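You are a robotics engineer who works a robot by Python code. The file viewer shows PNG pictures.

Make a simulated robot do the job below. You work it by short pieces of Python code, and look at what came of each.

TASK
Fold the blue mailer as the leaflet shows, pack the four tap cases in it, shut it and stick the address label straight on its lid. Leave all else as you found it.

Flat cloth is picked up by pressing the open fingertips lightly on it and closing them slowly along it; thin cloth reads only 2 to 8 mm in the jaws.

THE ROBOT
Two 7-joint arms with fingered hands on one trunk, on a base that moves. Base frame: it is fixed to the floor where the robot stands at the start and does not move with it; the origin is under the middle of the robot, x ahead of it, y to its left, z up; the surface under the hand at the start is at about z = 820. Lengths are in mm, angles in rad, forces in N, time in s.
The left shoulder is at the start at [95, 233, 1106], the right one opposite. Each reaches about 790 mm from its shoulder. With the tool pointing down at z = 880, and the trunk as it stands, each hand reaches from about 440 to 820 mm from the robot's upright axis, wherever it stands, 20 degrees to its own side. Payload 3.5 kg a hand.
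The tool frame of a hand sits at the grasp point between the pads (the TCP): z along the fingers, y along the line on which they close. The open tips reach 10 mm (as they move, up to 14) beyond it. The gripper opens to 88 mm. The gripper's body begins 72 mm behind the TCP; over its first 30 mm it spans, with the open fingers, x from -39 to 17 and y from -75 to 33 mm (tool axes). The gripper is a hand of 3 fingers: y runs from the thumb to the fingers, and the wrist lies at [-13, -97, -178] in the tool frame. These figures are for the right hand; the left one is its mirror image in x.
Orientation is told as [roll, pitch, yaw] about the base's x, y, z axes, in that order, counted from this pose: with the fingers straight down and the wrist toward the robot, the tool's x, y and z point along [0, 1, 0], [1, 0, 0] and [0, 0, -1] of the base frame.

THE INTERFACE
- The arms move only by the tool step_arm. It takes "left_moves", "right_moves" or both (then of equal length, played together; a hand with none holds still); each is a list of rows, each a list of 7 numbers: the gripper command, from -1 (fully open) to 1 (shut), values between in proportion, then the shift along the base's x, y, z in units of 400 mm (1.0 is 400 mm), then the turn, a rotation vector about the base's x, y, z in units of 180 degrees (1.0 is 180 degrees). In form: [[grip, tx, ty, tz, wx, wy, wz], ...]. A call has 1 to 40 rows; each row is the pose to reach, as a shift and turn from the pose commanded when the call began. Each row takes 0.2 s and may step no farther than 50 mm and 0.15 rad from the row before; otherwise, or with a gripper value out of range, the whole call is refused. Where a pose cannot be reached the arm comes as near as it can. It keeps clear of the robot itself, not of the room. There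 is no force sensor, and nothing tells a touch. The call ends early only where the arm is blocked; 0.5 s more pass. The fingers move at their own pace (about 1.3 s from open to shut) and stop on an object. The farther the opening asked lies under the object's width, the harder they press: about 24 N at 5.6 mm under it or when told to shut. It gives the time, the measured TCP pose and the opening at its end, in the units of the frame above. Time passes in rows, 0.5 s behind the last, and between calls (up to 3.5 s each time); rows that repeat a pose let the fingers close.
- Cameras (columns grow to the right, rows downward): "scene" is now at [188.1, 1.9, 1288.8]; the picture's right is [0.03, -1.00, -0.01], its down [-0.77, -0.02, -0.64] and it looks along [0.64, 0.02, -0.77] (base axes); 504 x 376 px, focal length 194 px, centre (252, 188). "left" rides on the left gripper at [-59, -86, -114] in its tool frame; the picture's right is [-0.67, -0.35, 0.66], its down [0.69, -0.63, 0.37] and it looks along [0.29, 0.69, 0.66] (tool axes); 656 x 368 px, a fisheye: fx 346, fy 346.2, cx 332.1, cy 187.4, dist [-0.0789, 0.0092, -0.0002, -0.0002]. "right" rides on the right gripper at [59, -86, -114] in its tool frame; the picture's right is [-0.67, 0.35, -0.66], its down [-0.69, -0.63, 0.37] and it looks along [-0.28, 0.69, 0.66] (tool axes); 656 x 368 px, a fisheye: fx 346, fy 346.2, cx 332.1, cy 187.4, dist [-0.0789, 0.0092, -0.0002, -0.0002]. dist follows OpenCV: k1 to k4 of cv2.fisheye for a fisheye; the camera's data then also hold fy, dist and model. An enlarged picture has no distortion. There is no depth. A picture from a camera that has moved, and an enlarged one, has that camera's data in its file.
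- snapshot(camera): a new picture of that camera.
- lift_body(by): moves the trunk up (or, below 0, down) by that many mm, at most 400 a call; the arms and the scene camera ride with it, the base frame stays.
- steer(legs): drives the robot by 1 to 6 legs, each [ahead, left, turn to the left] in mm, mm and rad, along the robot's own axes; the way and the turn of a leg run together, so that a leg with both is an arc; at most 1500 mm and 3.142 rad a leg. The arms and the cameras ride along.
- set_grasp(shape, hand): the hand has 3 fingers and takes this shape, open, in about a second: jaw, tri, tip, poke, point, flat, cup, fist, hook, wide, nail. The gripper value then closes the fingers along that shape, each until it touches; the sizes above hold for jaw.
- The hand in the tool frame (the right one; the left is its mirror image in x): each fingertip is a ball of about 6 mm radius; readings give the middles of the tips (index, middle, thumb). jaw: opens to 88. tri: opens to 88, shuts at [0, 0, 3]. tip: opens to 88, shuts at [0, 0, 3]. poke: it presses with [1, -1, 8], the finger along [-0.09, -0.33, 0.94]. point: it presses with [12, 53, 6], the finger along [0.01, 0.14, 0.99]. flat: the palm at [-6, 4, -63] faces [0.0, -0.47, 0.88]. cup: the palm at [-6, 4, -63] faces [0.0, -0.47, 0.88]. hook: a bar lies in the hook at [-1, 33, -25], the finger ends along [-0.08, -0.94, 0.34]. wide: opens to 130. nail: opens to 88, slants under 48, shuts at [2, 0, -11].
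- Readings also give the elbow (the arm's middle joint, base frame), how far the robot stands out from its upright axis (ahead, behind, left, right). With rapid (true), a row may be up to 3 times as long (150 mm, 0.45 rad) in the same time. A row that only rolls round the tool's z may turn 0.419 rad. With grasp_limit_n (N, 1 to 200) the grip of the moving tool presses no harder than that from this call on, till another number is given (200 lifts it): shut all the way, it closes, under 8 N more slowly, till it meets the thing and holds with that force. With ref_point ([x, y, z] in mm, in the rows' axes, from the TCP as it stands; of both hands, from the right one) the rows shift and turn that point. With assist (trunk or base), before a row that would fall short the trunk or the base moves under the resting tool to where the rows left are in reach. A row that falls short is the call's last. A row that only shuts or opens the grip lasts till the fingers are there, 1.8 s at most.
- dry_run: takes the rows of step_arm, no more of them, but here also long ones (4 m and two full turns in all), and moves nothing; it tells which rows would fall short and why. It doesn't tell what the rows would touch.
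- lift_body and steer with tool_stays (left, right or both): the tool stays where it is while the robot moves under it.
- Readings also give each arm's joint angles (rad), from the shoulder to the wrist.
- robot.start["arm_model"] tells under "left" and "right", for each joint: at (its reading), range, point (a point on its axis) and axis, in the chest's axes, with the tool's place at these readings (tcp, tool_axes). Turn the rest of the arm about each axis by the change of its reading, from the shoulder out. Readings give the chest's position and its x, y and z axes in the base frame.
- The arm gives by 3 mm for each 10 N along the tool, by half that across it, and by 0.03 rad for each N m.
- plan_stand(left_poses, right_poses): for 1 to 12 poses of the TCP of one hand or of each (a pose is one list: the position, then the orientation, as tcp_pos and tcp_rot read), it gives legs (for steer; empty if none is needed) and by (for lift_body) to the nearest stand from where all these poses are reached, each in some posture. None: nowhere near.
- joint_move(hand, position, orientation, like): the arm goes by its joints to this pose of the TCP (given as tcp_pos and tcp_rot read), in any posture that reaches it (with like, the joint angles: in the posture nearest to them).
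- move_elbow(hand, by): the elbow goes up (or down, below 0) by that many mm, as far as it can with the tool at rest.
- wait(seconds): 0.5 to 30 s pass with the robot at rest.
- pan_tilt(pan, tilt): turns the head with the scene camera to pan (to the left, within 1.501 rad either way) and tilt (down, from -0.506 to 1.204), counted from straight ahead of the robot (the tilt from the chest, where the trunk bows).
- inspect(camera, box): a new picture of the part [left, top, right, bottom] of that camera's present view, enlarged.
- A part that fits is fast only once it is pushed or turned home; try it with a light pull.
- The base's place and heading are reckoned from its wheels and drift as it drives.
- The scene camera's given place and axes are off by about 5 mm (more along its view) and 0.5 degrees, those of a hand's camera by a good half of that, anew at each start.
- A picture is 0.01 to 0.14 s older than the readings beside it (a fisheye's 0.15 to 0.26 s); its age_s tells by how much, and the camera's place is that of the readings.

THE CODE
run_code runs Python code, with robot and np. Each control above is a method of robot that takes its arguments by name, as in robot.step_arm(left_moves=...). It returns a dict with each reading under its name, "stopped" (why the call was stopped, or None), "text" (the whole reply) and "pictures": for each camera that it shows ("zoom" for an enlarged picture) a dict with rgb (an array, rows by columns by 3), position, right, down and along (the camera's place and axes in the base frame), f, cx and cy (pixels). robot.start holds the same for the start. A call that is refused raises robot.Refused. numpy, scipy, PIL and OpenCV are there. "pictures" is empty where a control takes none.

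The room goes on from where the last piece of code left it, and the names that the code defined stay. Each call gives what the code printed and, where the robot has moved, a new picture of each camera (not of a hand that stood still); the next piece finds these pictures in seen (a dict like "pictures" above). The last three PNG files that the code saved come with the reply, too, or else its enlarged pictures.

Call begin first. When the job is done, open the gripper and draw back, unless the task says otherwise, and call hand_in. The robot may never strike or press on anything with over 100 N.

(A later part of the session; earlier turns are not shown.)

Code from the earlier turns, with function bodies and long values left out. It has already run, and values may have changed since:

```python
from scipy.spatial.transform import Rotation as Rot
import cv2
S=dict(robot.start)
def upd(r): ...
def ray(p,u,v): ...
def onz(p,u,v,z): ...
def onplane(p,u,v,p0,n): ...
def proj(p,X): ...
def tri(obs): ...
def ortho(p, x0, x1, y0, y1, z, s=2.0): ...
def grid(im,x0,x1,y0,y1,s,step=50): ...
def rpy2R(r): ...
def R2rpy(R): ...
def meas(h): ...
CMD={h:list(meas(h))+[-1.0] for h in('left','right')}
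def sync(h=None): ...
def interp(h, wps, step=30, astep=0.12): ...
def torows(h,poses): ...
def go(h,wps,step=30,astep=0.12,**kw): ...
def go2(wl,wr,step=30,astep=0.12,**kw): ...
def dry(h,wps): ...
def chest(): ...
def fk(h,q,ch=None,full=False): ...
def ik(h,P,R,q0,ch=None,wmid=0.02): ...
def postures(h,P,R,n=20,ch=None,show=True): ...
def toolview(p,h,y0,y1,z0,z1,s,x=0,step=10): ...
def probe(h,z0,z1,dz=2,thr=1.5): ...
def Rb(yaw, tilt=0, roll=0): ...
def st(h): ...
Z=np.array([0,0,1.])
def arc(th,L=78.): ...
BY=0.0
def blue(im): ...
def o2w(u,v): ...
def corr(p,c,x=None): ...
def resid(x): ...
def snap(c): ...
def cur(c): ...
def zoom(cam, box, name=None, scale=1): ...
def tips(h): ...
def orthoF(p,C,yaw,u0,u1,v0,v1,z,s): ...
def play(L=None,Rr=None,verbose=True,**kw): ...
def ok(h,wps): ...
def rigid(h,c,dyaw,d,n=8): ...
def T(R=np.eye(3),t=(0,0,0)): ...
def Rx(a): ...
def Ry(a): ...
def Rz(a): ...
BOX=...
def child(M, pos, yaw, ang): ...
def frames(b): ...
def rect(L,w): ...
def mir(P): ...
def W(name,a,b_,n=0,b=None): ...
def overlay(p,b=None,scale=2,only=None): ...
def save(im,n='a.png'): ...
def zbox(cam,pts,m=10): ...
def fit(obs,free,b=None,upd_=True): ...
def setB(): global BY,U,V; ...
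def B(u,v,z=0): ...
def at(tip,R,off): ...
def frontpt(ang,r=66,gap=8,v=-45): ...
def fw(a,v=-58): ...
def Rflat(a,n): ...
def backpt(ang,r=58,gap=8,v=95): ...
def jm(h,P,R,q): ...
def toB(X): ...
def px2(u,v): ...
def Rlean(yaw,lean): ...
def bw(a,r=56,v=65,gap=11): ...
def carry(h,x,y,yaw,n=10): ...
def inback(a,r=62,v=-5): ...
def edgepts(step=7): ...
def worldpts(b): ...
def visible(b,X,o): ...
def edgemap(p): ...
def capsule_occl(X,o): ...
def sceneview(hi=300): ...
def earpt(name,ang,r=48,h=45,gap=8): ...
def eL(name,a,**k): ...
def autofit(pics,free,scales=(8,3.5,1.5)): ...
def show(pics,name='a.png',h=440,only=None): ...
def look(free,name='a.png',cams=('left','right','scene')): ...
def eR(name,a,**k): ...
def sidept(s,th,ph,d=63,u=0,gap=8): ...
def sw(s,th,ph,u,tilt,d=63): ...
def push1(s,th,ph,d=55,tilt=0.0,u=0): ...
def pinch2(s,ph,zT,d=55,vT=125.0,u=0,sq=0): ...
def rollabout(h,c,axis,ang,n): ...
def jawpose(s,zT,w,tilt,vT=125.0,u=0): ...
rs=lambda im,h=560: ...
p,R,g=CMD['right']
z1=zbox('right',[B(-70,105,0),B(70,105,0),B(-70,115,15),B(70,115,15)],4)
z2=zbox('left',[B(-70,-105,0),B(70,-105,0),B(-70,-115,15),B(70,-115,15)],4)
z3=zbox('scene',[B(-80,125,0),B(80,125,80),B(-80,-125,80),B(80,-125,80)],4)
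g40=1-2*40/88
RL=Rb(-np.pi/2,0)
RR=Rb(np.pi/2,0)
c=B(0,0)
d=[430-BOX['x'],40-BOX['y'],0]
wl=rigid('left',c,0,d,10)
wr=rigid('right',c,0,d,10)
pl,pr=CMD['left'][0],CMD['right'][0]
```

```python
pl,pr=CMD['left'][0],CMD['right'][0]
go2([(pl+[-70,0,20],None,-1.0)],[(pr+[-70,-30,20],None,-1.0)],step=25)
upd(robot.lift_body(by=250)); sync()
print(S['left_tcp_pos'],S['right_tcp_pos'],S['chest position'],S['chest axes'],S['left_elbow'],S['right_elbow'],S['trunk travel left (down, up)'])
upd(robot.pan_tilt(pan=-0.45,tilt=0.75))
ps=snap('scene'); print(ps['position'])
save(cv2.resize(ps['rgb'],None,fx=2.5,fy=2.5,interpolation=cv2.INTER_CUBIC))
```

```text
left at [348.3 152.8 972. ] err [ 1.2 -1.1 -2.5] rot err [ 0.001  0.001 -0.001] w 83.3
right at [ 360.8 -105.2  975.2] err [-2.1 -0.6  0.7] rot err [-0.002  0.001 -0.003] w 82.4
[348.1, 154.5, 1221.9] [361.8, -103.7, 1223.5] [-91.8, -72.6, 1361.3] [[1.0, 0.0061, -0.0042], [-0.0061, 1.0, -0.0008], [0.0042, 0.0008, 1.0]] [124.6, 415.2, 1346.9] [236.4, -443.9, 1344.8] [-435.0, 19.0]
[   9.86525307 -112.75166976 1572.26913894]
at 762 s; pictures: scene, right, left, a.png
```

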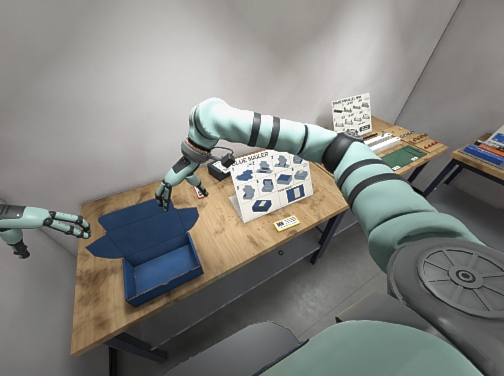

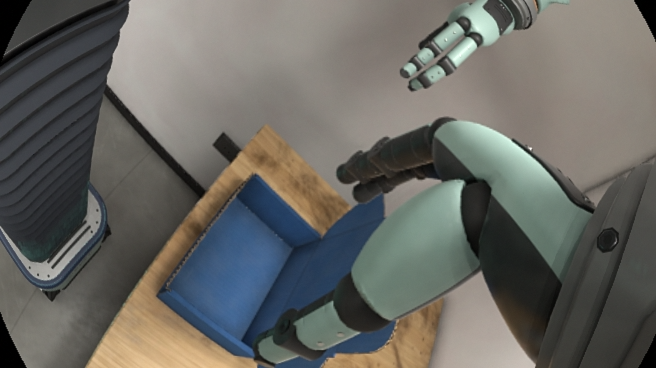

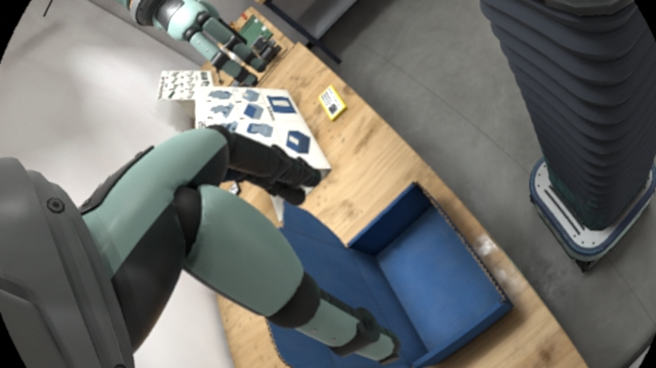

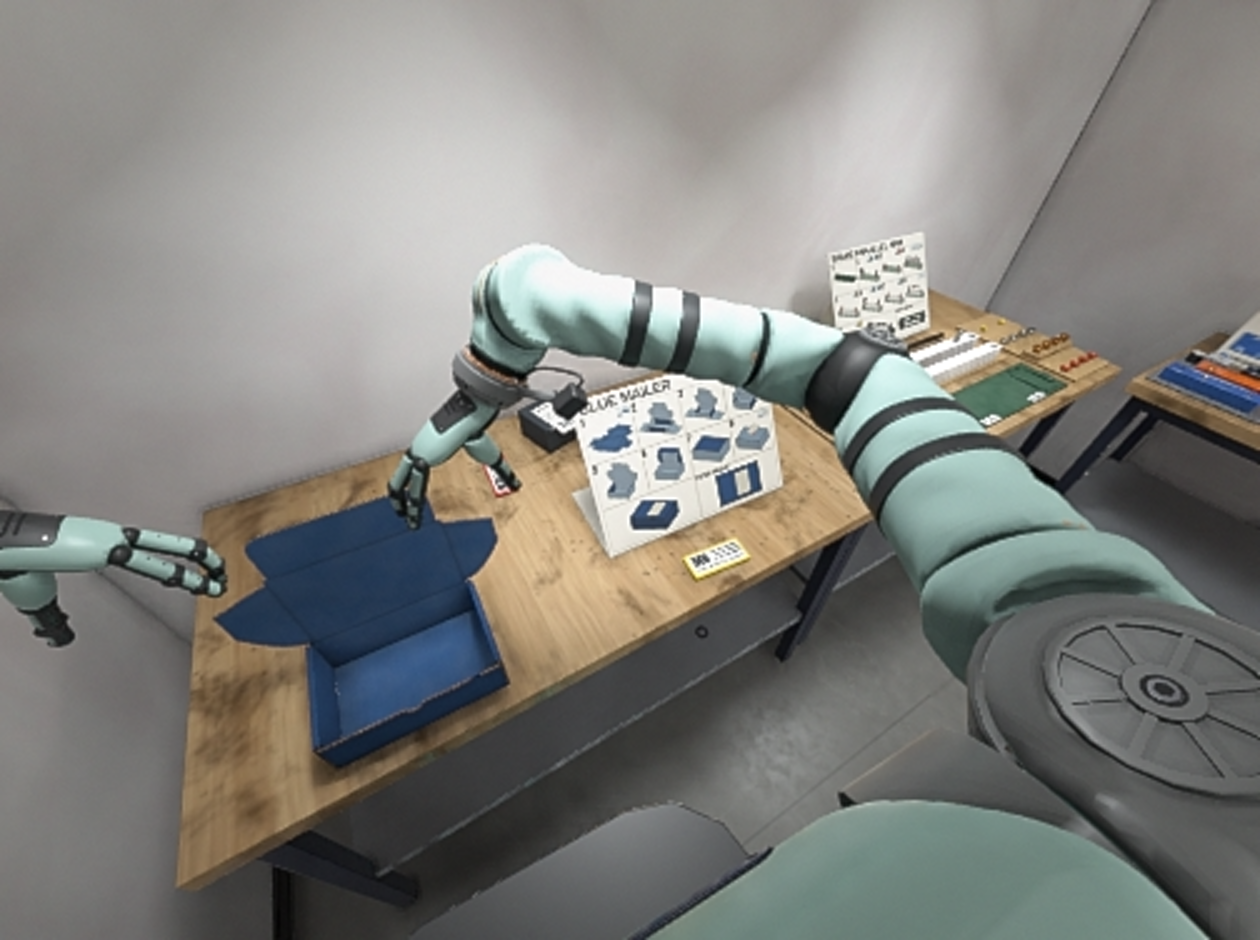

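```python
pl=snap('left');pr=snap('right')
def drawpts(p,pts,sc=2,col=(255,255,0)):
    im=cv2.resize(p['rgb'],None,fx=sc,fy=sc,interpolation=cv2.INTER_CUBIC)
    return im
iml=drawpts(pl,[]);imr=drawpts(pr,[])
x0,y0=S['robot x, y, heading'][:2]
for p,im in((pl,iml),(pr,imr)):
    for dx,col in((50,(255,0,0)),(100,(255,255,0)),(150,(0,255,0)),(200,(0,255,255)),(250,(255,0,255))):
        X=np.array([[x0+dx,y0,z] for z in np.arange(0,1101,100)]); uv=proj(p,X)*2
        for (u,v),xx in zip(uv,X):
            cv2.circle(im,(int(u),int(v)),2,col,-1)
            if dx==50: cv2.putText(im,str(int(xx[2])),(int(u)+3,int(v)),0,0.4,col,1)
save(np.hstack([iml[:,700:],imr[:,:612]]))
print(x0,y0)
```

```text
-66.6 -74.8
at 764 s; pictures: a.png
```

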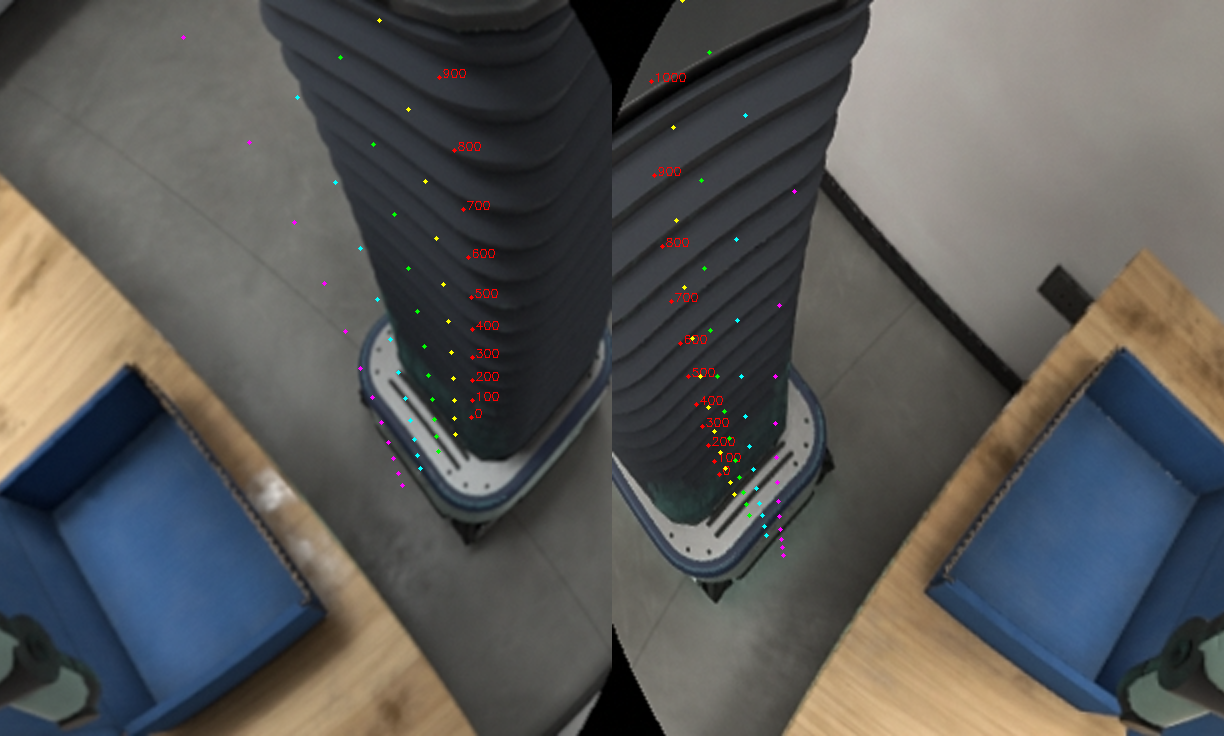

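```python
upd(robot.steer(legs=[[0,-450,0],[170,0,0]])); sync()
print(S['robot x, y, heading'],S['stopped'],S['left_tcp_pos'],S['right_tcp_pos'])
upd(robot.pan_tilt(pan=0.0,tilt=0.75))
print(S['left_elbow'],S['right_elbow'],S['stands out'])
```

```text
[104.9, -514.9, 0.011] None [520.8, -283.0, 1223.1] [536.6, -542.8, 1223.5]
[295.2, -24.4, 1343.7] [408.3, -881.6, 1345.7] [501.0, 258.0, 562.0, 439.0]
at 772 s; pictures: scene, right, left
```

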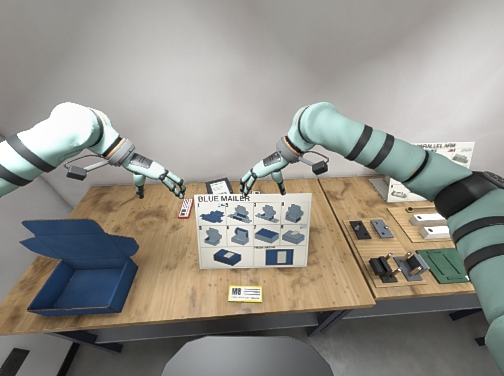

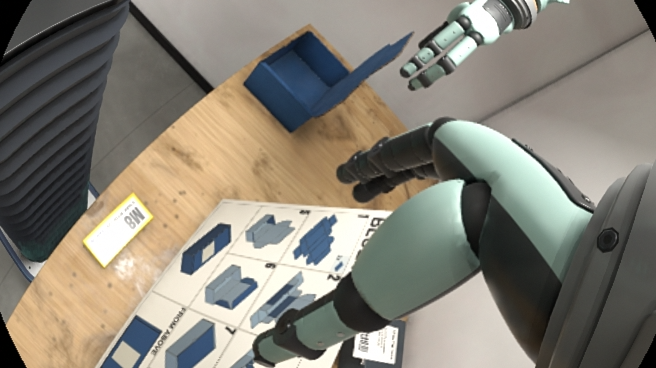

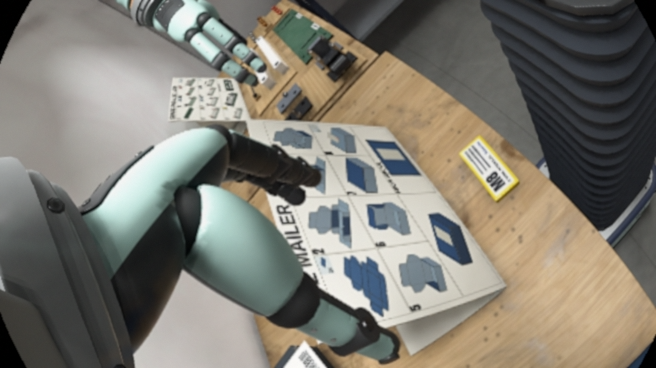

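```python
def Rw(yaw,tilt=0,roll=0): return Rb(yaw-BY,tilt,roll)
w=[((640,-640,1230),Rw(0.9),-1),((790,-700,1200),Rw(0.1),-1)]
assert ok('right',w)
go('right',w,step=35)
print(S['right_elbow'],S['right_joint angles'])
pr=snap('right'); print(pr['position'])
o=grid(ortho(pr,660,1080,-900,-130,836,1.5),660,1080,-900,-130,1.5)
save(o)
```

```text
right at [ 786.3 -699.  1200.8] err [-3.7  1.   0.8] rot err [-0.002  0.003  0.005] w 81.4
[424.6, -840.1, 1367.8] [1.401, 0.684, -1.129, 0.935, 1.529, -1.227, 0.831]
[ 702.43017921 -651.57108338 1309.10593966]
at 778 s; pictures: scene, right, a.png
```

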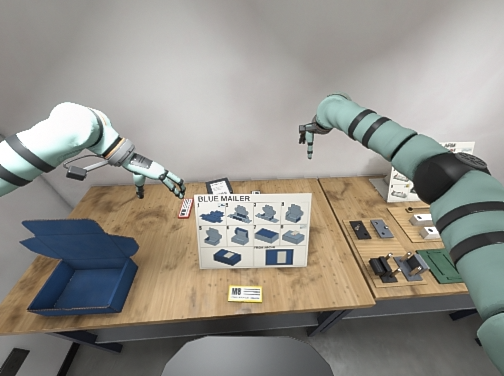

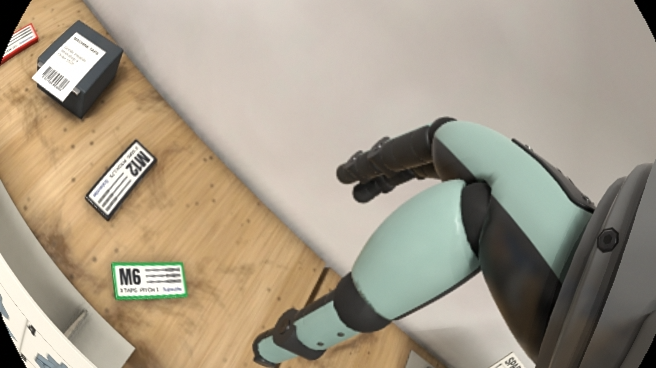

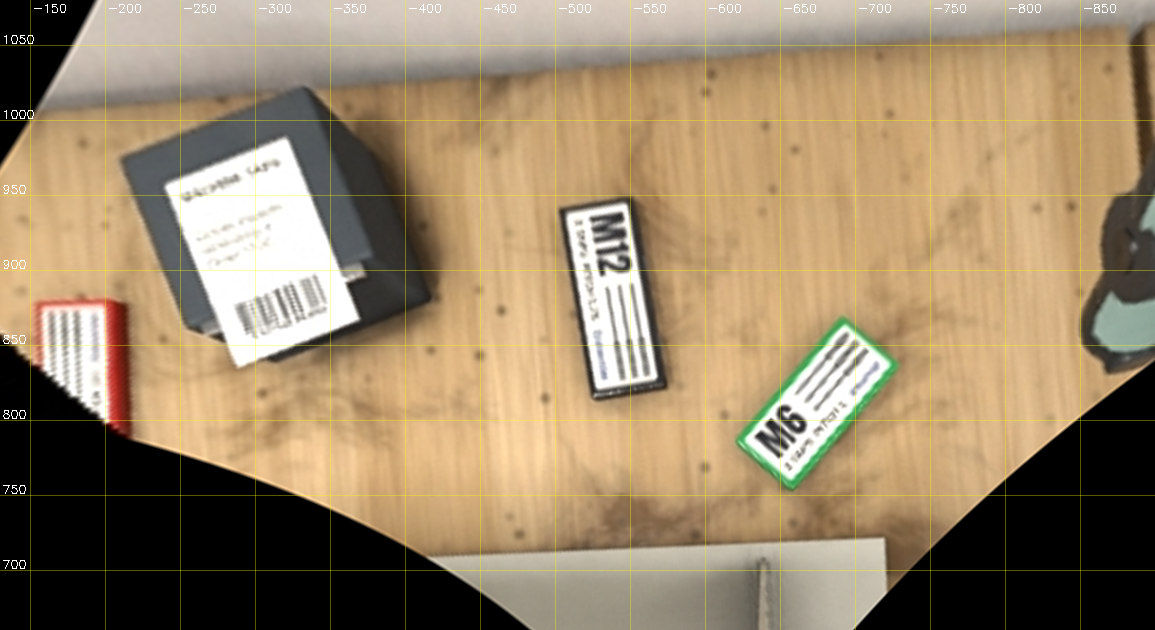

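```python
ps=snap('scene');pl=snap('left')
z1=zoom('scene',[180,180,330,280]); z2=zoom('scene',[270,270,400,370])
save(np.hstack([z1['rgb'],z2['rgb']]) if z1['rgb'].shape[0]==z2['rgb'].shape[0] else np.hstack([rs(z1['rgb'],500),rs(z2['rgb'],500)]),'a.png')
print(z1['rgb'].shape,z2['rgb'].shape)
o=grid(ortho(ps,250,1150,-1500,-200,821.5,1.0),250,1150,-1500,-200,1.0,100); save(o,'b.png')
save(cv2.resize(pl['rgb'],None,fx=2,fy=2,interpolation=cv2.INTER_CUBIC),'c.png')
```

```text
(376, 504, 3) (376, 504, 3)
at 780 s; pictures: a.png, b.png, c.png
```

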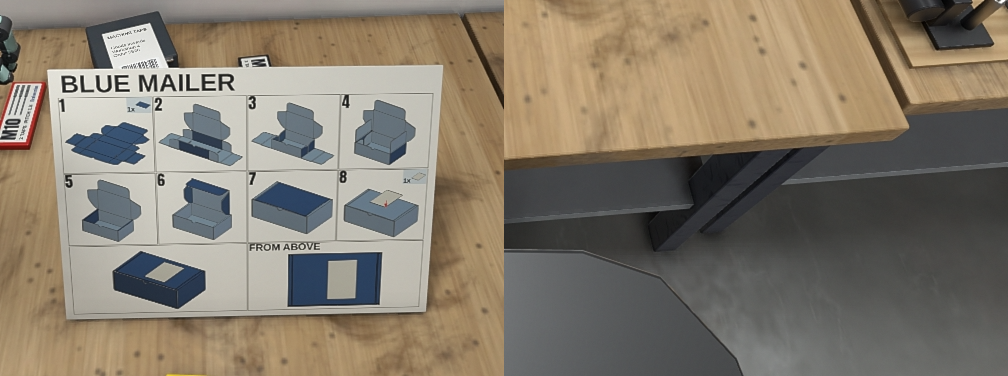

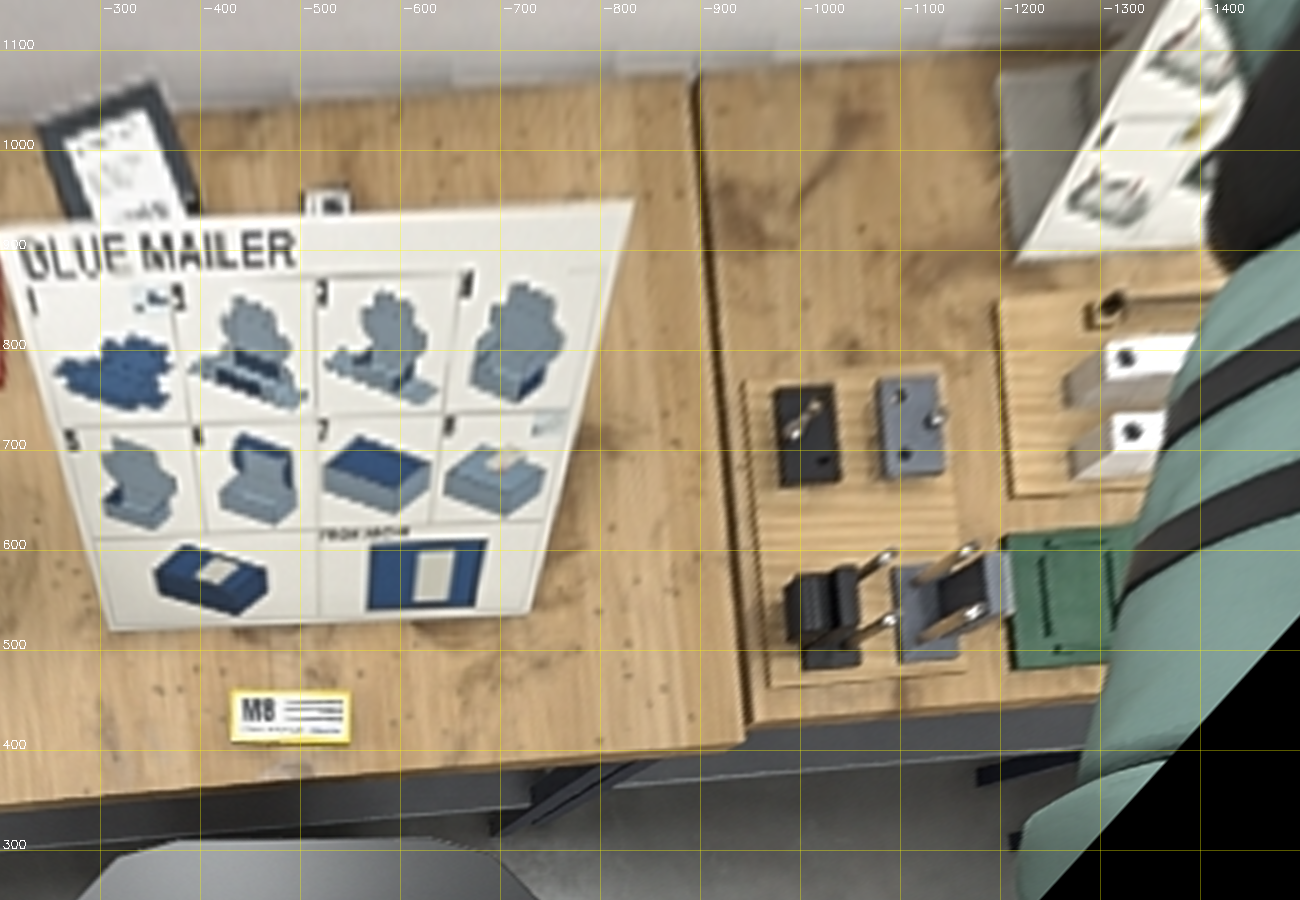

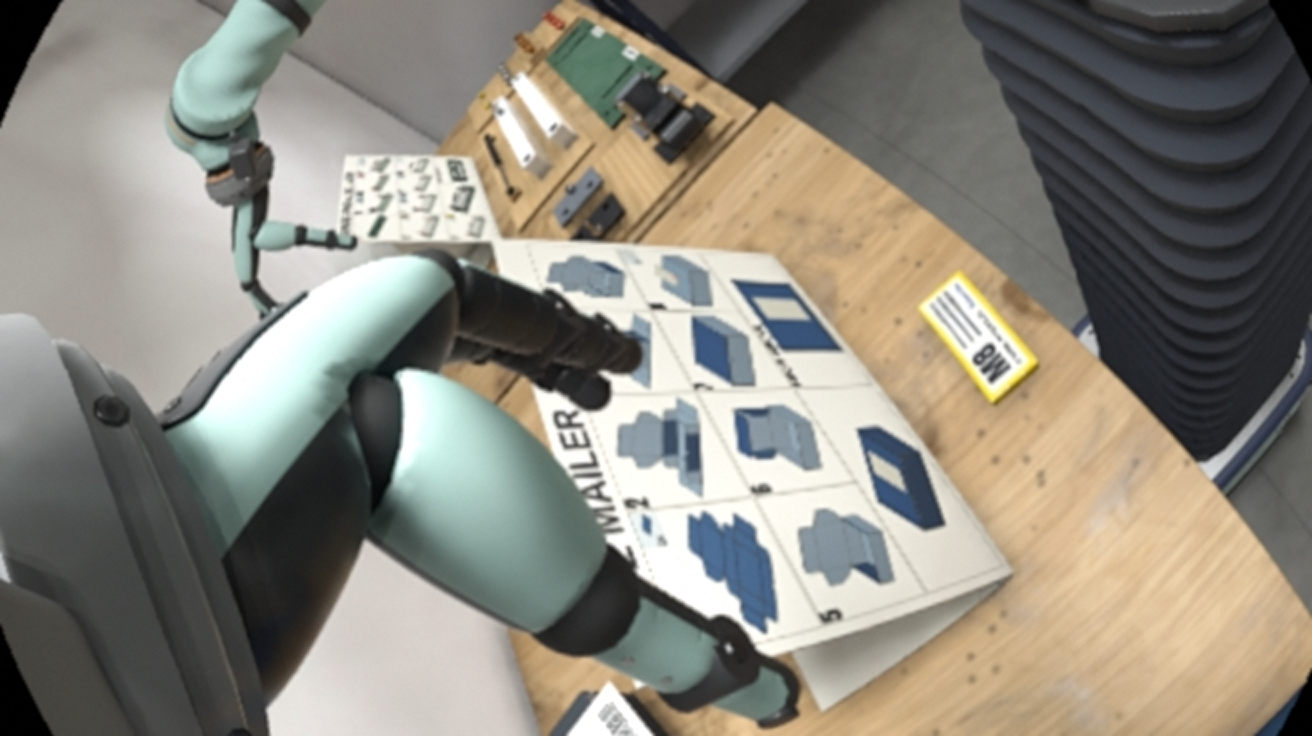

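```python
TR=tri([(z1,443,65),(pl,497/2,240/2)]);BR=tri([(z1,425,313),(pl,773/2,254/2)]);BL=tri([(z1,67,320),(pl,1013/2,574/2)])
print(TR,BR,BL)
print('leg foot',onz(z2,655-504,249,0),onz(z2,668-504,250,0),onz(z2,712-504,234,0))
print('table corner',onz(z2,908-504,127,821.5),onz(z2,505-504,161,821.5))
print('shelf',[np.round(onz(z2,520-504,222,z)) for z in (150,250,350)])
print('cover',[np.round(onz(z2,520-504,252,z)) for z in (950,1000,1050)],[np.round(onz(z2,660-504,277,z)) for z in (950,1000,1050)])
print(tri([(z2,660-504,277),(pl,1100/2,12/2)]))
print(ps['position'],S['chest position'])
print(robot.plan_stand(right_poses=[[881,-538,833]+list(map(float,R2rpy(Rw(np.pi/2+0.18))))]))
```

```text
(array([ 676.47133599, -721.80538749, 1082.24257465]), array([4.4, 4.4])) (array([ 526.50922868, -724.83744884,  832.92055329]), array([0.9, 0.9])) (array([ 511.59464817, -313.71069075,  830.01697013]), array([1.4, 1.4]))
leg foot [ 447.26901549 -888.03136259    0.        ] [ 446.24671552 -910.35052154    0.        ] [ 470.24943305 -992.51783031    0.        ]
table corner [ 408.20202935 -943.45908681  821.5       ] [ 374.63023254 -571.07771775  821.5       ]
shelf [array([ 454., -642.,  150.]), array([ 436., -633.,  250.]), array([ 417., -624.,  350.])]
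cover [array([ 289., -569.,  950.]), array([ 282., -565., 1000.]), array([ 274., -560., 1050.])] [array([ 278., -662.,  950.]), array([ 271., -651., 1000.]), array([ 264., -639., 1050.])]
(array([ 222.06827684, -582.08468008, 1007.41534388]), array([79., 79.]))
[ 191.42510474 -514.07938747 1572.1617168 ] [79.6, -513.4, 1359.7]
{'stopped': None, 'text': 'legs: [[150.0, 0.0, 0.0], [0.0, 0.0, 0.524]]\nby: -300.0', 'legs': [[150.0, 0.0, 0.0], [0.0, 0.0, 0.524]], 'by': -300.0, 'pictures': {}}
at 782 s; pictures: scene
```

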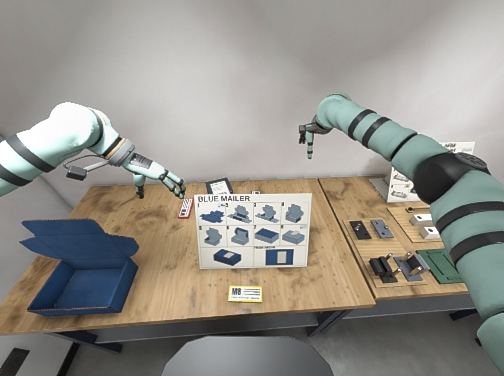

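```python
LF=np.array([[512,-314,830],[527,-725,830],[678,-722,1082],[666,-311,1081]],float)
s_,t_=np.meshgrid(np.linspace(0,1,42),np.linspace(0,1,30))
LFP=((1-s_[...,None])*((1-t_[...,None])*LF[0]+t_[...,None]*LF[3])+s_[...,None]*((1-t_[...,None])*LF[1]+t_[...,None]*LF[2])).reshape(-1,3)
LFP=np.vstack([LFP]+[np.linspace([708,y,825],[650,y,1030],20) for y in(-640,-390)])
def segd(P,a,b):
    d=b-a; t=np.clip((P-a)@d/(d@d),0,1); return np.linalg.norm(P-a-t[:,None]*d,axis=1).min()
def caps(h,q,ch=None):
    P,R,pts=fk(h,q,ch,True); sx=1 if h=='right' else -1
    T_=lambda x,y,z:P+R@np.array([sx*x,y,z])
    return [('up',pts[1],pts[3],58),('fore',pts[3],pts[5],52),('wr',pts[5],T_(0,-45,-115),50),('cam',T_(59,-86,-114),T_(40,-70,-125),28),('hand',T_(0,-45,-115),T_(0,20,-65),28),('fing',T_(0,20,-65),T_(0,50,0),18),('th',T_(0,-35,-70),T_(0,-50,0),18)]
def clear(h,q,ch=None,PTS=None):
    PTS=LFP if PTS is None else PTS
    return {n:int(segd(PTS,a,b)-r) for n,a,b,r in caps(h,q,ch)}
def mkchest(x,y,th,z):
    f=(1361-z)/255; dx=-25+57*f; pit=0.004+0.191*f
    Q=Rot.from_euler('z',th).as_matrix()
    return (np.array([x,y,0])+Q@np.array([dx,2,z]),Q@Rot.from_euler('y',pit).as_matrix())
M12=np.array([881,-538,833.]);M6=np.array([811,-674,833.])
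q0=np.array(S['right_joint angles'])
for (x,y,th) in [(150,-900,1.2),(150,-950,1.2),(150,-950,1.5),(150,-850,1.5),(150,-850,0.9),(150,-900,0.9),(150,-800,0.7)]:
  for z in(1106,):
    ch=mkchest(x,y,th,z); out=[]
    for P,yaw,lean in((M12,np.pi/2+.18,0.3),(M6,0.87,0.0)):
        R=Rw(yaw); R=Rot.from_rotvec(-R[:,1]*lean).as_matrix()@R
        q,ep,er=ik('right',P,R,q0,ch); pts=fk('right',q,ch,True)[2]
        print((x,y,th,z),round(ep),np.round(q,2),'elb',np.round(pts[3]),'d',round(np.linalg.norm(pts[5]-pts[1])),clear('right',q,ch))
print(R[:,2])
```

```text
(150, -900, 1.2, 1106) 0 [ 0.74  1.19 -0.37  1.02  1.8  -1.06 -0.63] elb [ 688. -872. 1019.] d 540 {'up': 95, 'fore': 64, 'wr': 131, 'cam': 95, 'hand': 153, 'fing': 173, 'th': 166}
(150, -900, 1.2, 1106) 0 [ 0.1   1.83 -0.43  1.82  1.22 -0.59  1.16] elb [ 685. -990. 1162.] d 407 {'up': 208, 'fore': 55, 'wr': 60, 'cam': 43, 'hand': 96, 'fing': 114, 'th': 83}
(150, -950, 1.2, 1106) 0 [ 0.92  0.95 -0.14  0.78  1.54 -1.22 -0.69] elb [ 664. -852. 1000.] d 565 {'up': 75, 'fore': 51, 'wr': 131, 'cam': 95, 'hand': 153, 'fing': 173, 'th': 166}
(150, -950, 1.2, 1106) 0 [ 0.46  1.66 -0.62  1.73  1.28 -0.81  1.12] elb [  696. -1016.  1117.] d 425 {'up': 230, 'fore': 58, 'wr': 60, 'cam': 43, 'hand': 96, 'fing': 114, 'th': 83}
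(150, -950, 1.5, 1106) 0 [ 0.21  1.38 -0.01  1.03  1.96 -0.96 -0.7 ] elb [ 688. -869. 1041.] d 540 {'up': 90, 'fore': 57, 'wr': 131, 'cam': 95, 'hand': 153, 'fing': 173, 'th': 166}
(150, -950, 1.5, 1106) 0 [ 0.74  2.14 -1.52  1.85  0.65 -0.21  1.76] elb [ 663. -914. 1232.] d 399 {'up': 175, 'fore': 41, 'wr': 60, 'cam': 43, 'hand': 96, 'fing': 114, 'th': 83}
(150, -850, 1.5, 1106) 5 [ 1.92  2.   -2.56  1.38  2.85 -0.36 -1.38] elb [ 681. -800. 1182.] d 489 {'up': 65, 'fore': 22, 'wr': 123, 'cam': 83, 'hand': 145, 'fing': 173, 'th': 161}
(150, -850, 1.5, 1106) 0 [ 0.14  2.28 -1.39  1.94  1.82  0.45  0.35] elb [ 641. -789. 1271.] d 379 {'up': 131, 'fore': 11, 'wr': 60, 'cam': 43, 'hand': 96, 'fing': 114, 'th': 83}
(150, -850, 0.9, 1106) 0 [ 1.09  0.85 -0.48  0.83  1.68 -1.18 -0.72] elb [ 664. -852. 1008.] d 561 {'up': 73, 'fore': 48, 'wr': 131, 'cam': 95, 'hand': 153, 'fing': 173, 'th': 166}
(150, -850, 0.9, 1106) 0 [ 0.74  1.45 -0.74  1.74  1.31 -0.95  0.94] elb [  673. -1024.  1073.] d 422 {'up': 226, 'fore': 58, 'wr': 60, 'cam': 43, 'hand': 96, 'fing': 114, 'th': 83}
(150, -900, 0.9, 1106) 0 [ 1.29  0.6  -0.11  0.41  1.33 -1.22 -0.92] elb [ 635. -820. 1030.] d 586 {'up': 39, 'fore': 14, 'wr': 131, 'cam': 94, 'hand': 153, 'fing': 173, 'th': 166}
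(150, -900, 0.9, 1106) 0 [ 0.86  1.29 -0.77  1.63  1.29 -1.07  0.96] elb [  680. -1030.  1048.] d 444 {'up': 241, 'fore': 58, 'wr': 60, 'cam': 43, 'hand': 96, 'fing': 114, 'th': 83}
(150, -800, 0.7, 1106) 0 [ 1.24  0.62 -0.44  0.66  1.61 -1.24 -0.85] elb [ 638. -825. 1013.] d 574 {'up': 44, 'fore': 23, 'wr': 131, 'cam': 95, 'hand': 153, 'fing': 173, 'th': 166}
(150, -800, 0.7, 1106) 0 [ 0.91  1.25 -0.81  1.67  1.34 -1.04  0.81] elb [  648. -1019.  1045.] d 437 {'up': 224, 'fore': 58, 'wr': 60, 'cam': 43, 'hand': 96, 'fing': 114, 'th': 83}
[ 0.  0. -1.]
at 782 s; pictures: none, as the robot has not moved
```

```python
def drive(x,y,th):
    x0,y0,t0=S['robot x, y, heading']; d=np.array([x-x0,y-y0]); c,s=np.cos(t0),np.sin(t0)
    a,l=c*d[0]+s*d[1],-s*d[0]+c*d[1]; legs=[]
    if np.hypot(a,l)>2: legs.append([float(a),float(l),0.0])
    if abs(th-t0)>0.01: legs.append([0.0,0.0,float(th-t0)])
    upd(robot.steer(legs=legs)); sync(); print('base',S['robot x, y, heading'],S['stopped'])
go('right',[((680,-790,1230),Rw(0.0),-1)],step=35)
drive(100,-900,1.2)
drive(150,-900,1.2)
print(S['left_tcp_pos'],S['right_tcp_pos'],S['right_tcp_rot'],S['right_joint angles'],S['right_elbow'])
upd(robot.pan_tilt(pan=-1.0,tilt=0.9))
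```

```text
right at [ 676.6 -790.7 1230.6] err [-3.4 -0.7  0.6] rot err [-0.006  0.002  0.003] w 81.4
base [101.2, -900.7, 1.191] None
base [148.6, -901.2, 1.201] None
[96.0, -431.4, 1223.1] [624.4, -476.0, 1228.2] [-0.003, 0.005, 1.184] [1.281, 1.194, -1.122, 1.637, 1.553, -1.34, 1.192] [660.8, -851.2, 1401.3]
at 794 s; pictures: scene, right, left
```

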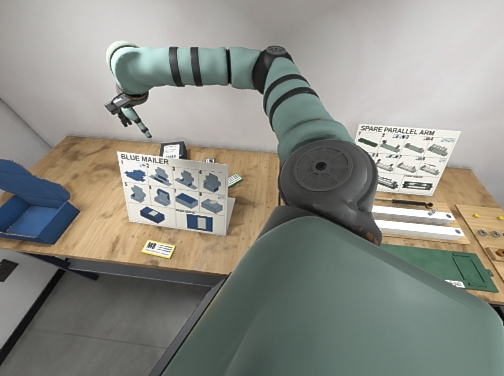

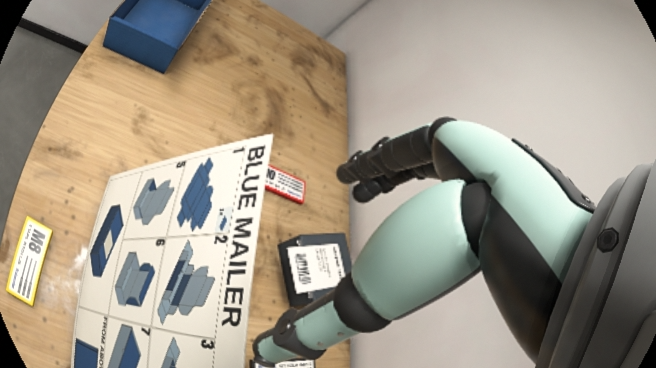

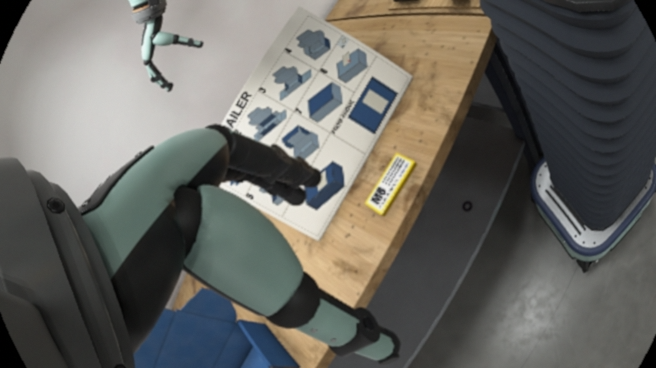

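```python
p,R,g=CMD['left']
w=[(np.array([200,-500,1230.]),Rot.from_euler('z',-0.5).as_matrix()@R,None)]
print(ok('left',w)); go('left',w,step=35)
pl=snap('left'); print(pl['position'],pl['along'])
im=cv2.resize(pl['rgb'],None,fx=2,fy=2,interpolation=cv2.INTER_CUBIC)
for z,col in((821.5,(255,0,0)),(950,(255,255,0)),(1050,(0,255,0)),(1150,(0,255,255))):
    X=np.array([[330-0.068*y,y,z] for y in np.arange(-1300,-499,50)]); uv=proj(pl,X)*2
    for (u,v) in uv: cv2.circle(im,(int(u),int(v)),2,col,-1)
save(im)
```

```text
True
left at [ 197.1 -500.7 1233. ] err [-2.9 -0.7  3. ] rot err [ 0.001  0.004 -0.003] w 83.0
[  96.57683808 -479.46542849 1341.98278478] [ 0.67228675 -0.31260892 -0.67103718]
at 798 s; pictures: scene, left, a.png
```

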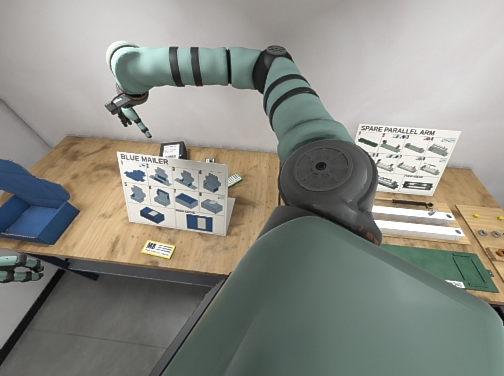

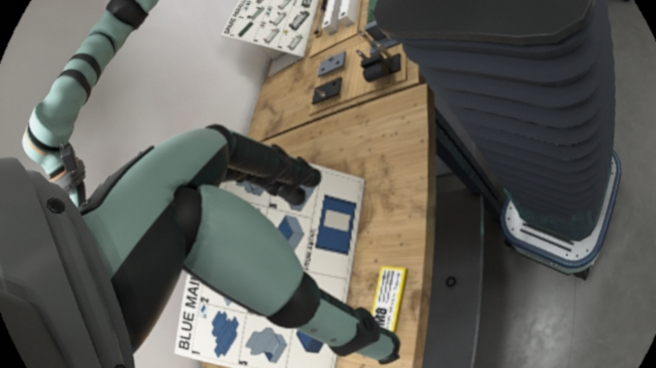

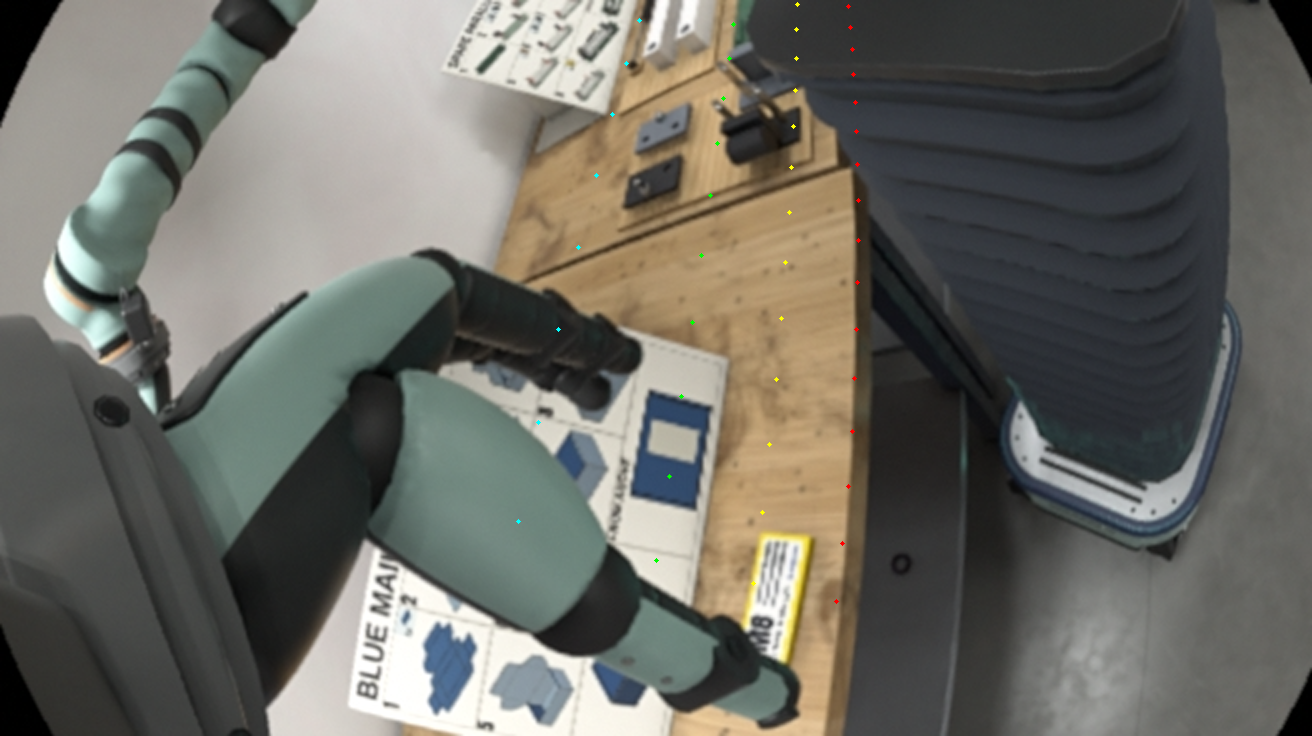

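```python
p,R,g=CMD['left']
w=[(np.array([435,-540,1240.]),Rot.from_euler('z',-0.45).as_matrix()@R,None)]
print(ok('left',w)); go('left',w,step=35)
pl2=snap('left'); print(pl2['position'],pl2['along'])
im=cv2.resize(pl2['rgb'],None,fx=2,fy=2,interpolation=cv2.INTER_CUBIC)
for z,col in((821.5,(255,0,0)),(950,(255,255,0)),(1050,(0,255,0)),(1150,(0,255,255))):
    X=np.array([[330-0.068*y,y,z] for y in np.arange(-1300,-499,50)]); uv=proj(pl2,X)*2
    for (u,v) in uv: cv2.circle(im,(int(u),int(v)),2,col,-1)
save(im)
```

```text
True
left at [ 429.7 -540.6 1240.4] err [-5.3 -0.6  0.4] rot err [-0.    -0.003 -0.004] w 83.0
[ 345.60711888 -476.95793595 1350.07835267] [ 0.4705751  -0.57316922 -0.67085133]
at 803 s; pictures: scene, left, a.png
```

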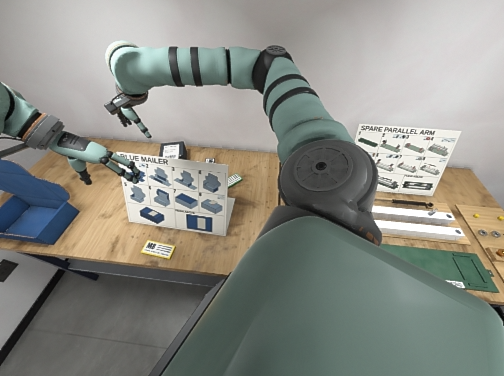

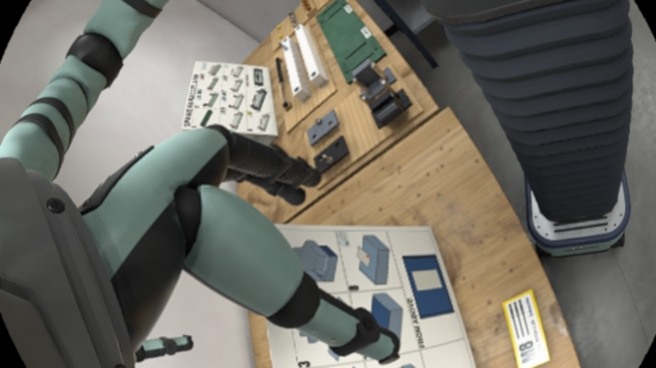

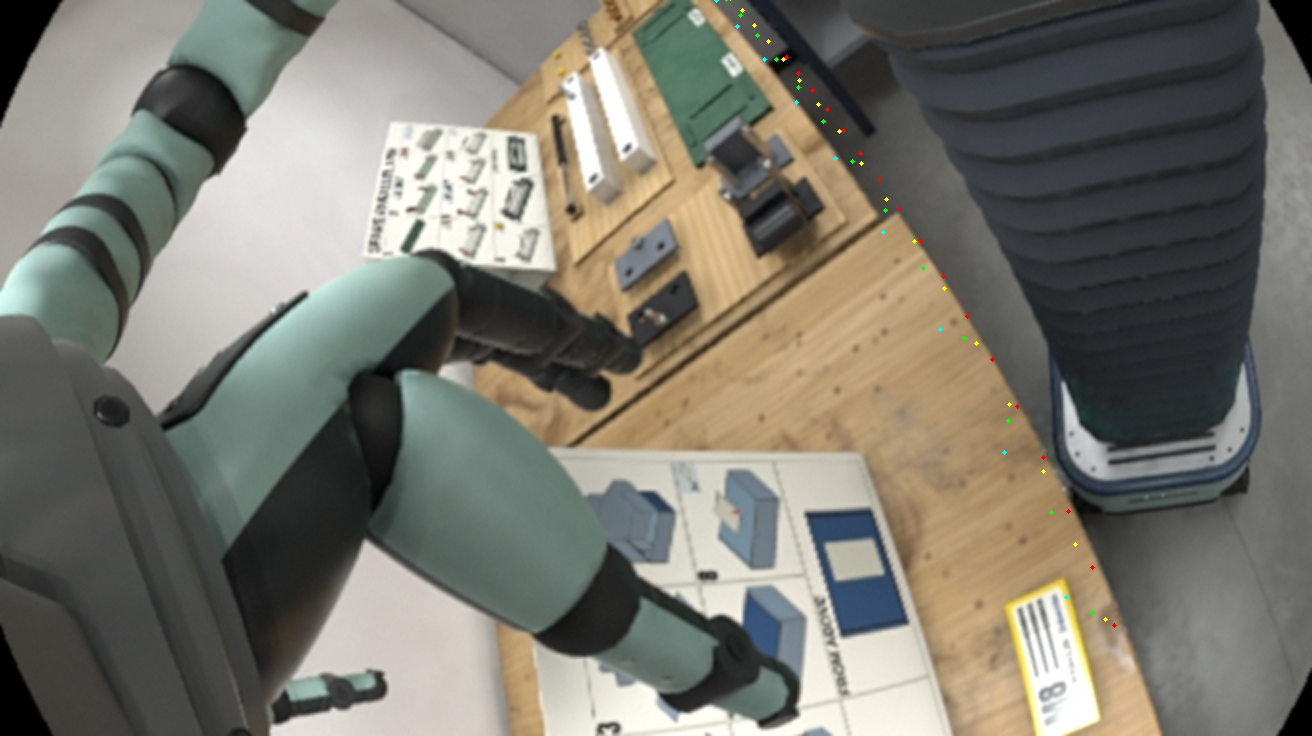

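```python
go('left',[(np.array([110,-450,1260.]),Rw(1.2-1.2),None)],step=35)
w=[((800,-560,1230),Rw(1.2),-1),((860,-720,1230),Rw(1.2),-1)]
assert ok('right',w); go('right',w,step=35)
def rq(h='right'): return np.array(S[h+'_joint angles'])
print(rq(),S['right_elbow'],S['left_elbow'])
for z in(1240,1106): 
    ch=mkchest(148.6,-901.2,1.201,z); q,ep,er=ik('right',CMD['right'][0]+Z*(z-1360),CMD['right'][1],rq(),ch); print(np.round(q,2),clear('right',q,ch))
upd(robot.lift_body(by=-120)); sync()
print(S['right_tcp_pos'],rq(),S['right_elbow'],clear('right',rq()),S['chest position'])
```

```text
left at [ 101.8 -451.8 1261.2] err [-8.2 -1.8  1.2] rot err [ 0.004 -0.003  0.002] w 83.0
right at [ 856.3 -722.7 1231.8] err [-3.7 -2.7  1.8] rot err [ 0.001 -0.006  0.004] w 81.4
[ 0.707  1.866 -0.925  1.454  2.283 -0.887 -0.03 ] [659.4, -1045.9, 1454.1] [-253.0, -549.0, 1377.0]
[ 1.22  1.99 -1.43  1.52  2.37 -0.83 -0.12] {'up': 312, 'fore': 223, 'wr': 172, 'cam': 152, 'hand': 183, 'fing': 185, 'th': 154}
[ 1.55  2.12 -1.66  1.61  2.34 -0.84 -0.13] {'up': 239, 'fore': 144, 'wr': 120, 'cam': 83, 'hand': 142, 'fing': 176, 'th': 157}
[854.3, -721.4, 1113.1] [ 0.456  1.955 -0.693  1.497  2.374 -0.822 -0.091] [654.5, -1037.6, 1346.7] {'up': 326, 'fore': 224, 'wr': 171, 'cam': 153, 'hand': 179, 'fing': 179, 'th': 150} [144.1, -912.2, 1242.3]
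at 814 s; pictures: scene, right, left
```

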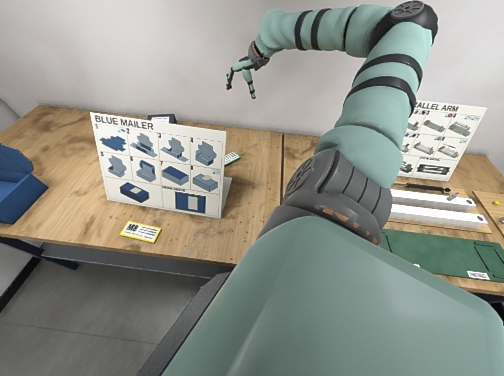

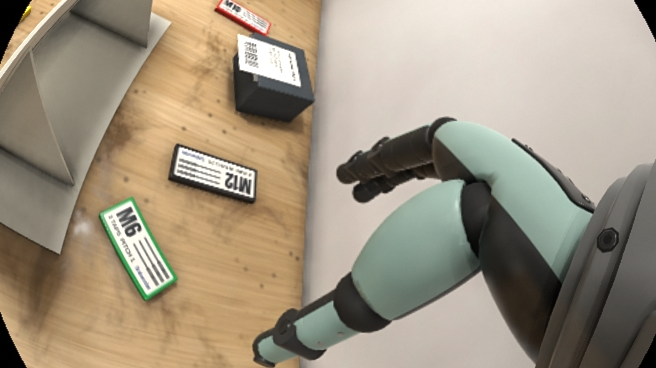

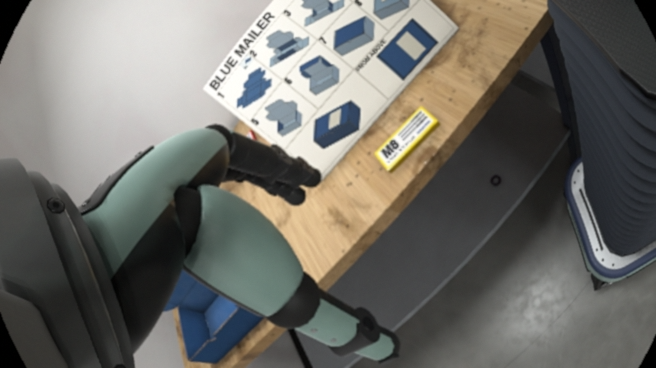

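```python
pa=snap('right')
upd(robot.lift_body(by=-130)); sync()
print(S['right_tcp_pos'],rq(),S['right_elbow'],clear('right',rq()),S['chest position'],S['stopped'])
pb=snap('right')
oa=grid(ortho(pa,690,1000,-780,-450,836,2.5),690,1000,-780,-450,2.5); ob=grid(ortho(pb,690,1000,-780,-450,836,2.5),690,1000,-780,-450,2.5)
save(np.hstack([oa,ob]))
```

```text
[853.6, -721.3, 983.3] [ 0.75   2.173 -1.035  1.637  2.623 -0.679 -0.33 ] [641.5, -1019.8, 1254.7] {'up': 251, 'fore': 144, 'wr': 113, 'cam': 80, 'hand': 135, 'fing': 164, 'th': 148} [157.5, -874.8, 1111.5] None
at 818 s; pictures: scene, right, left, a.png
```

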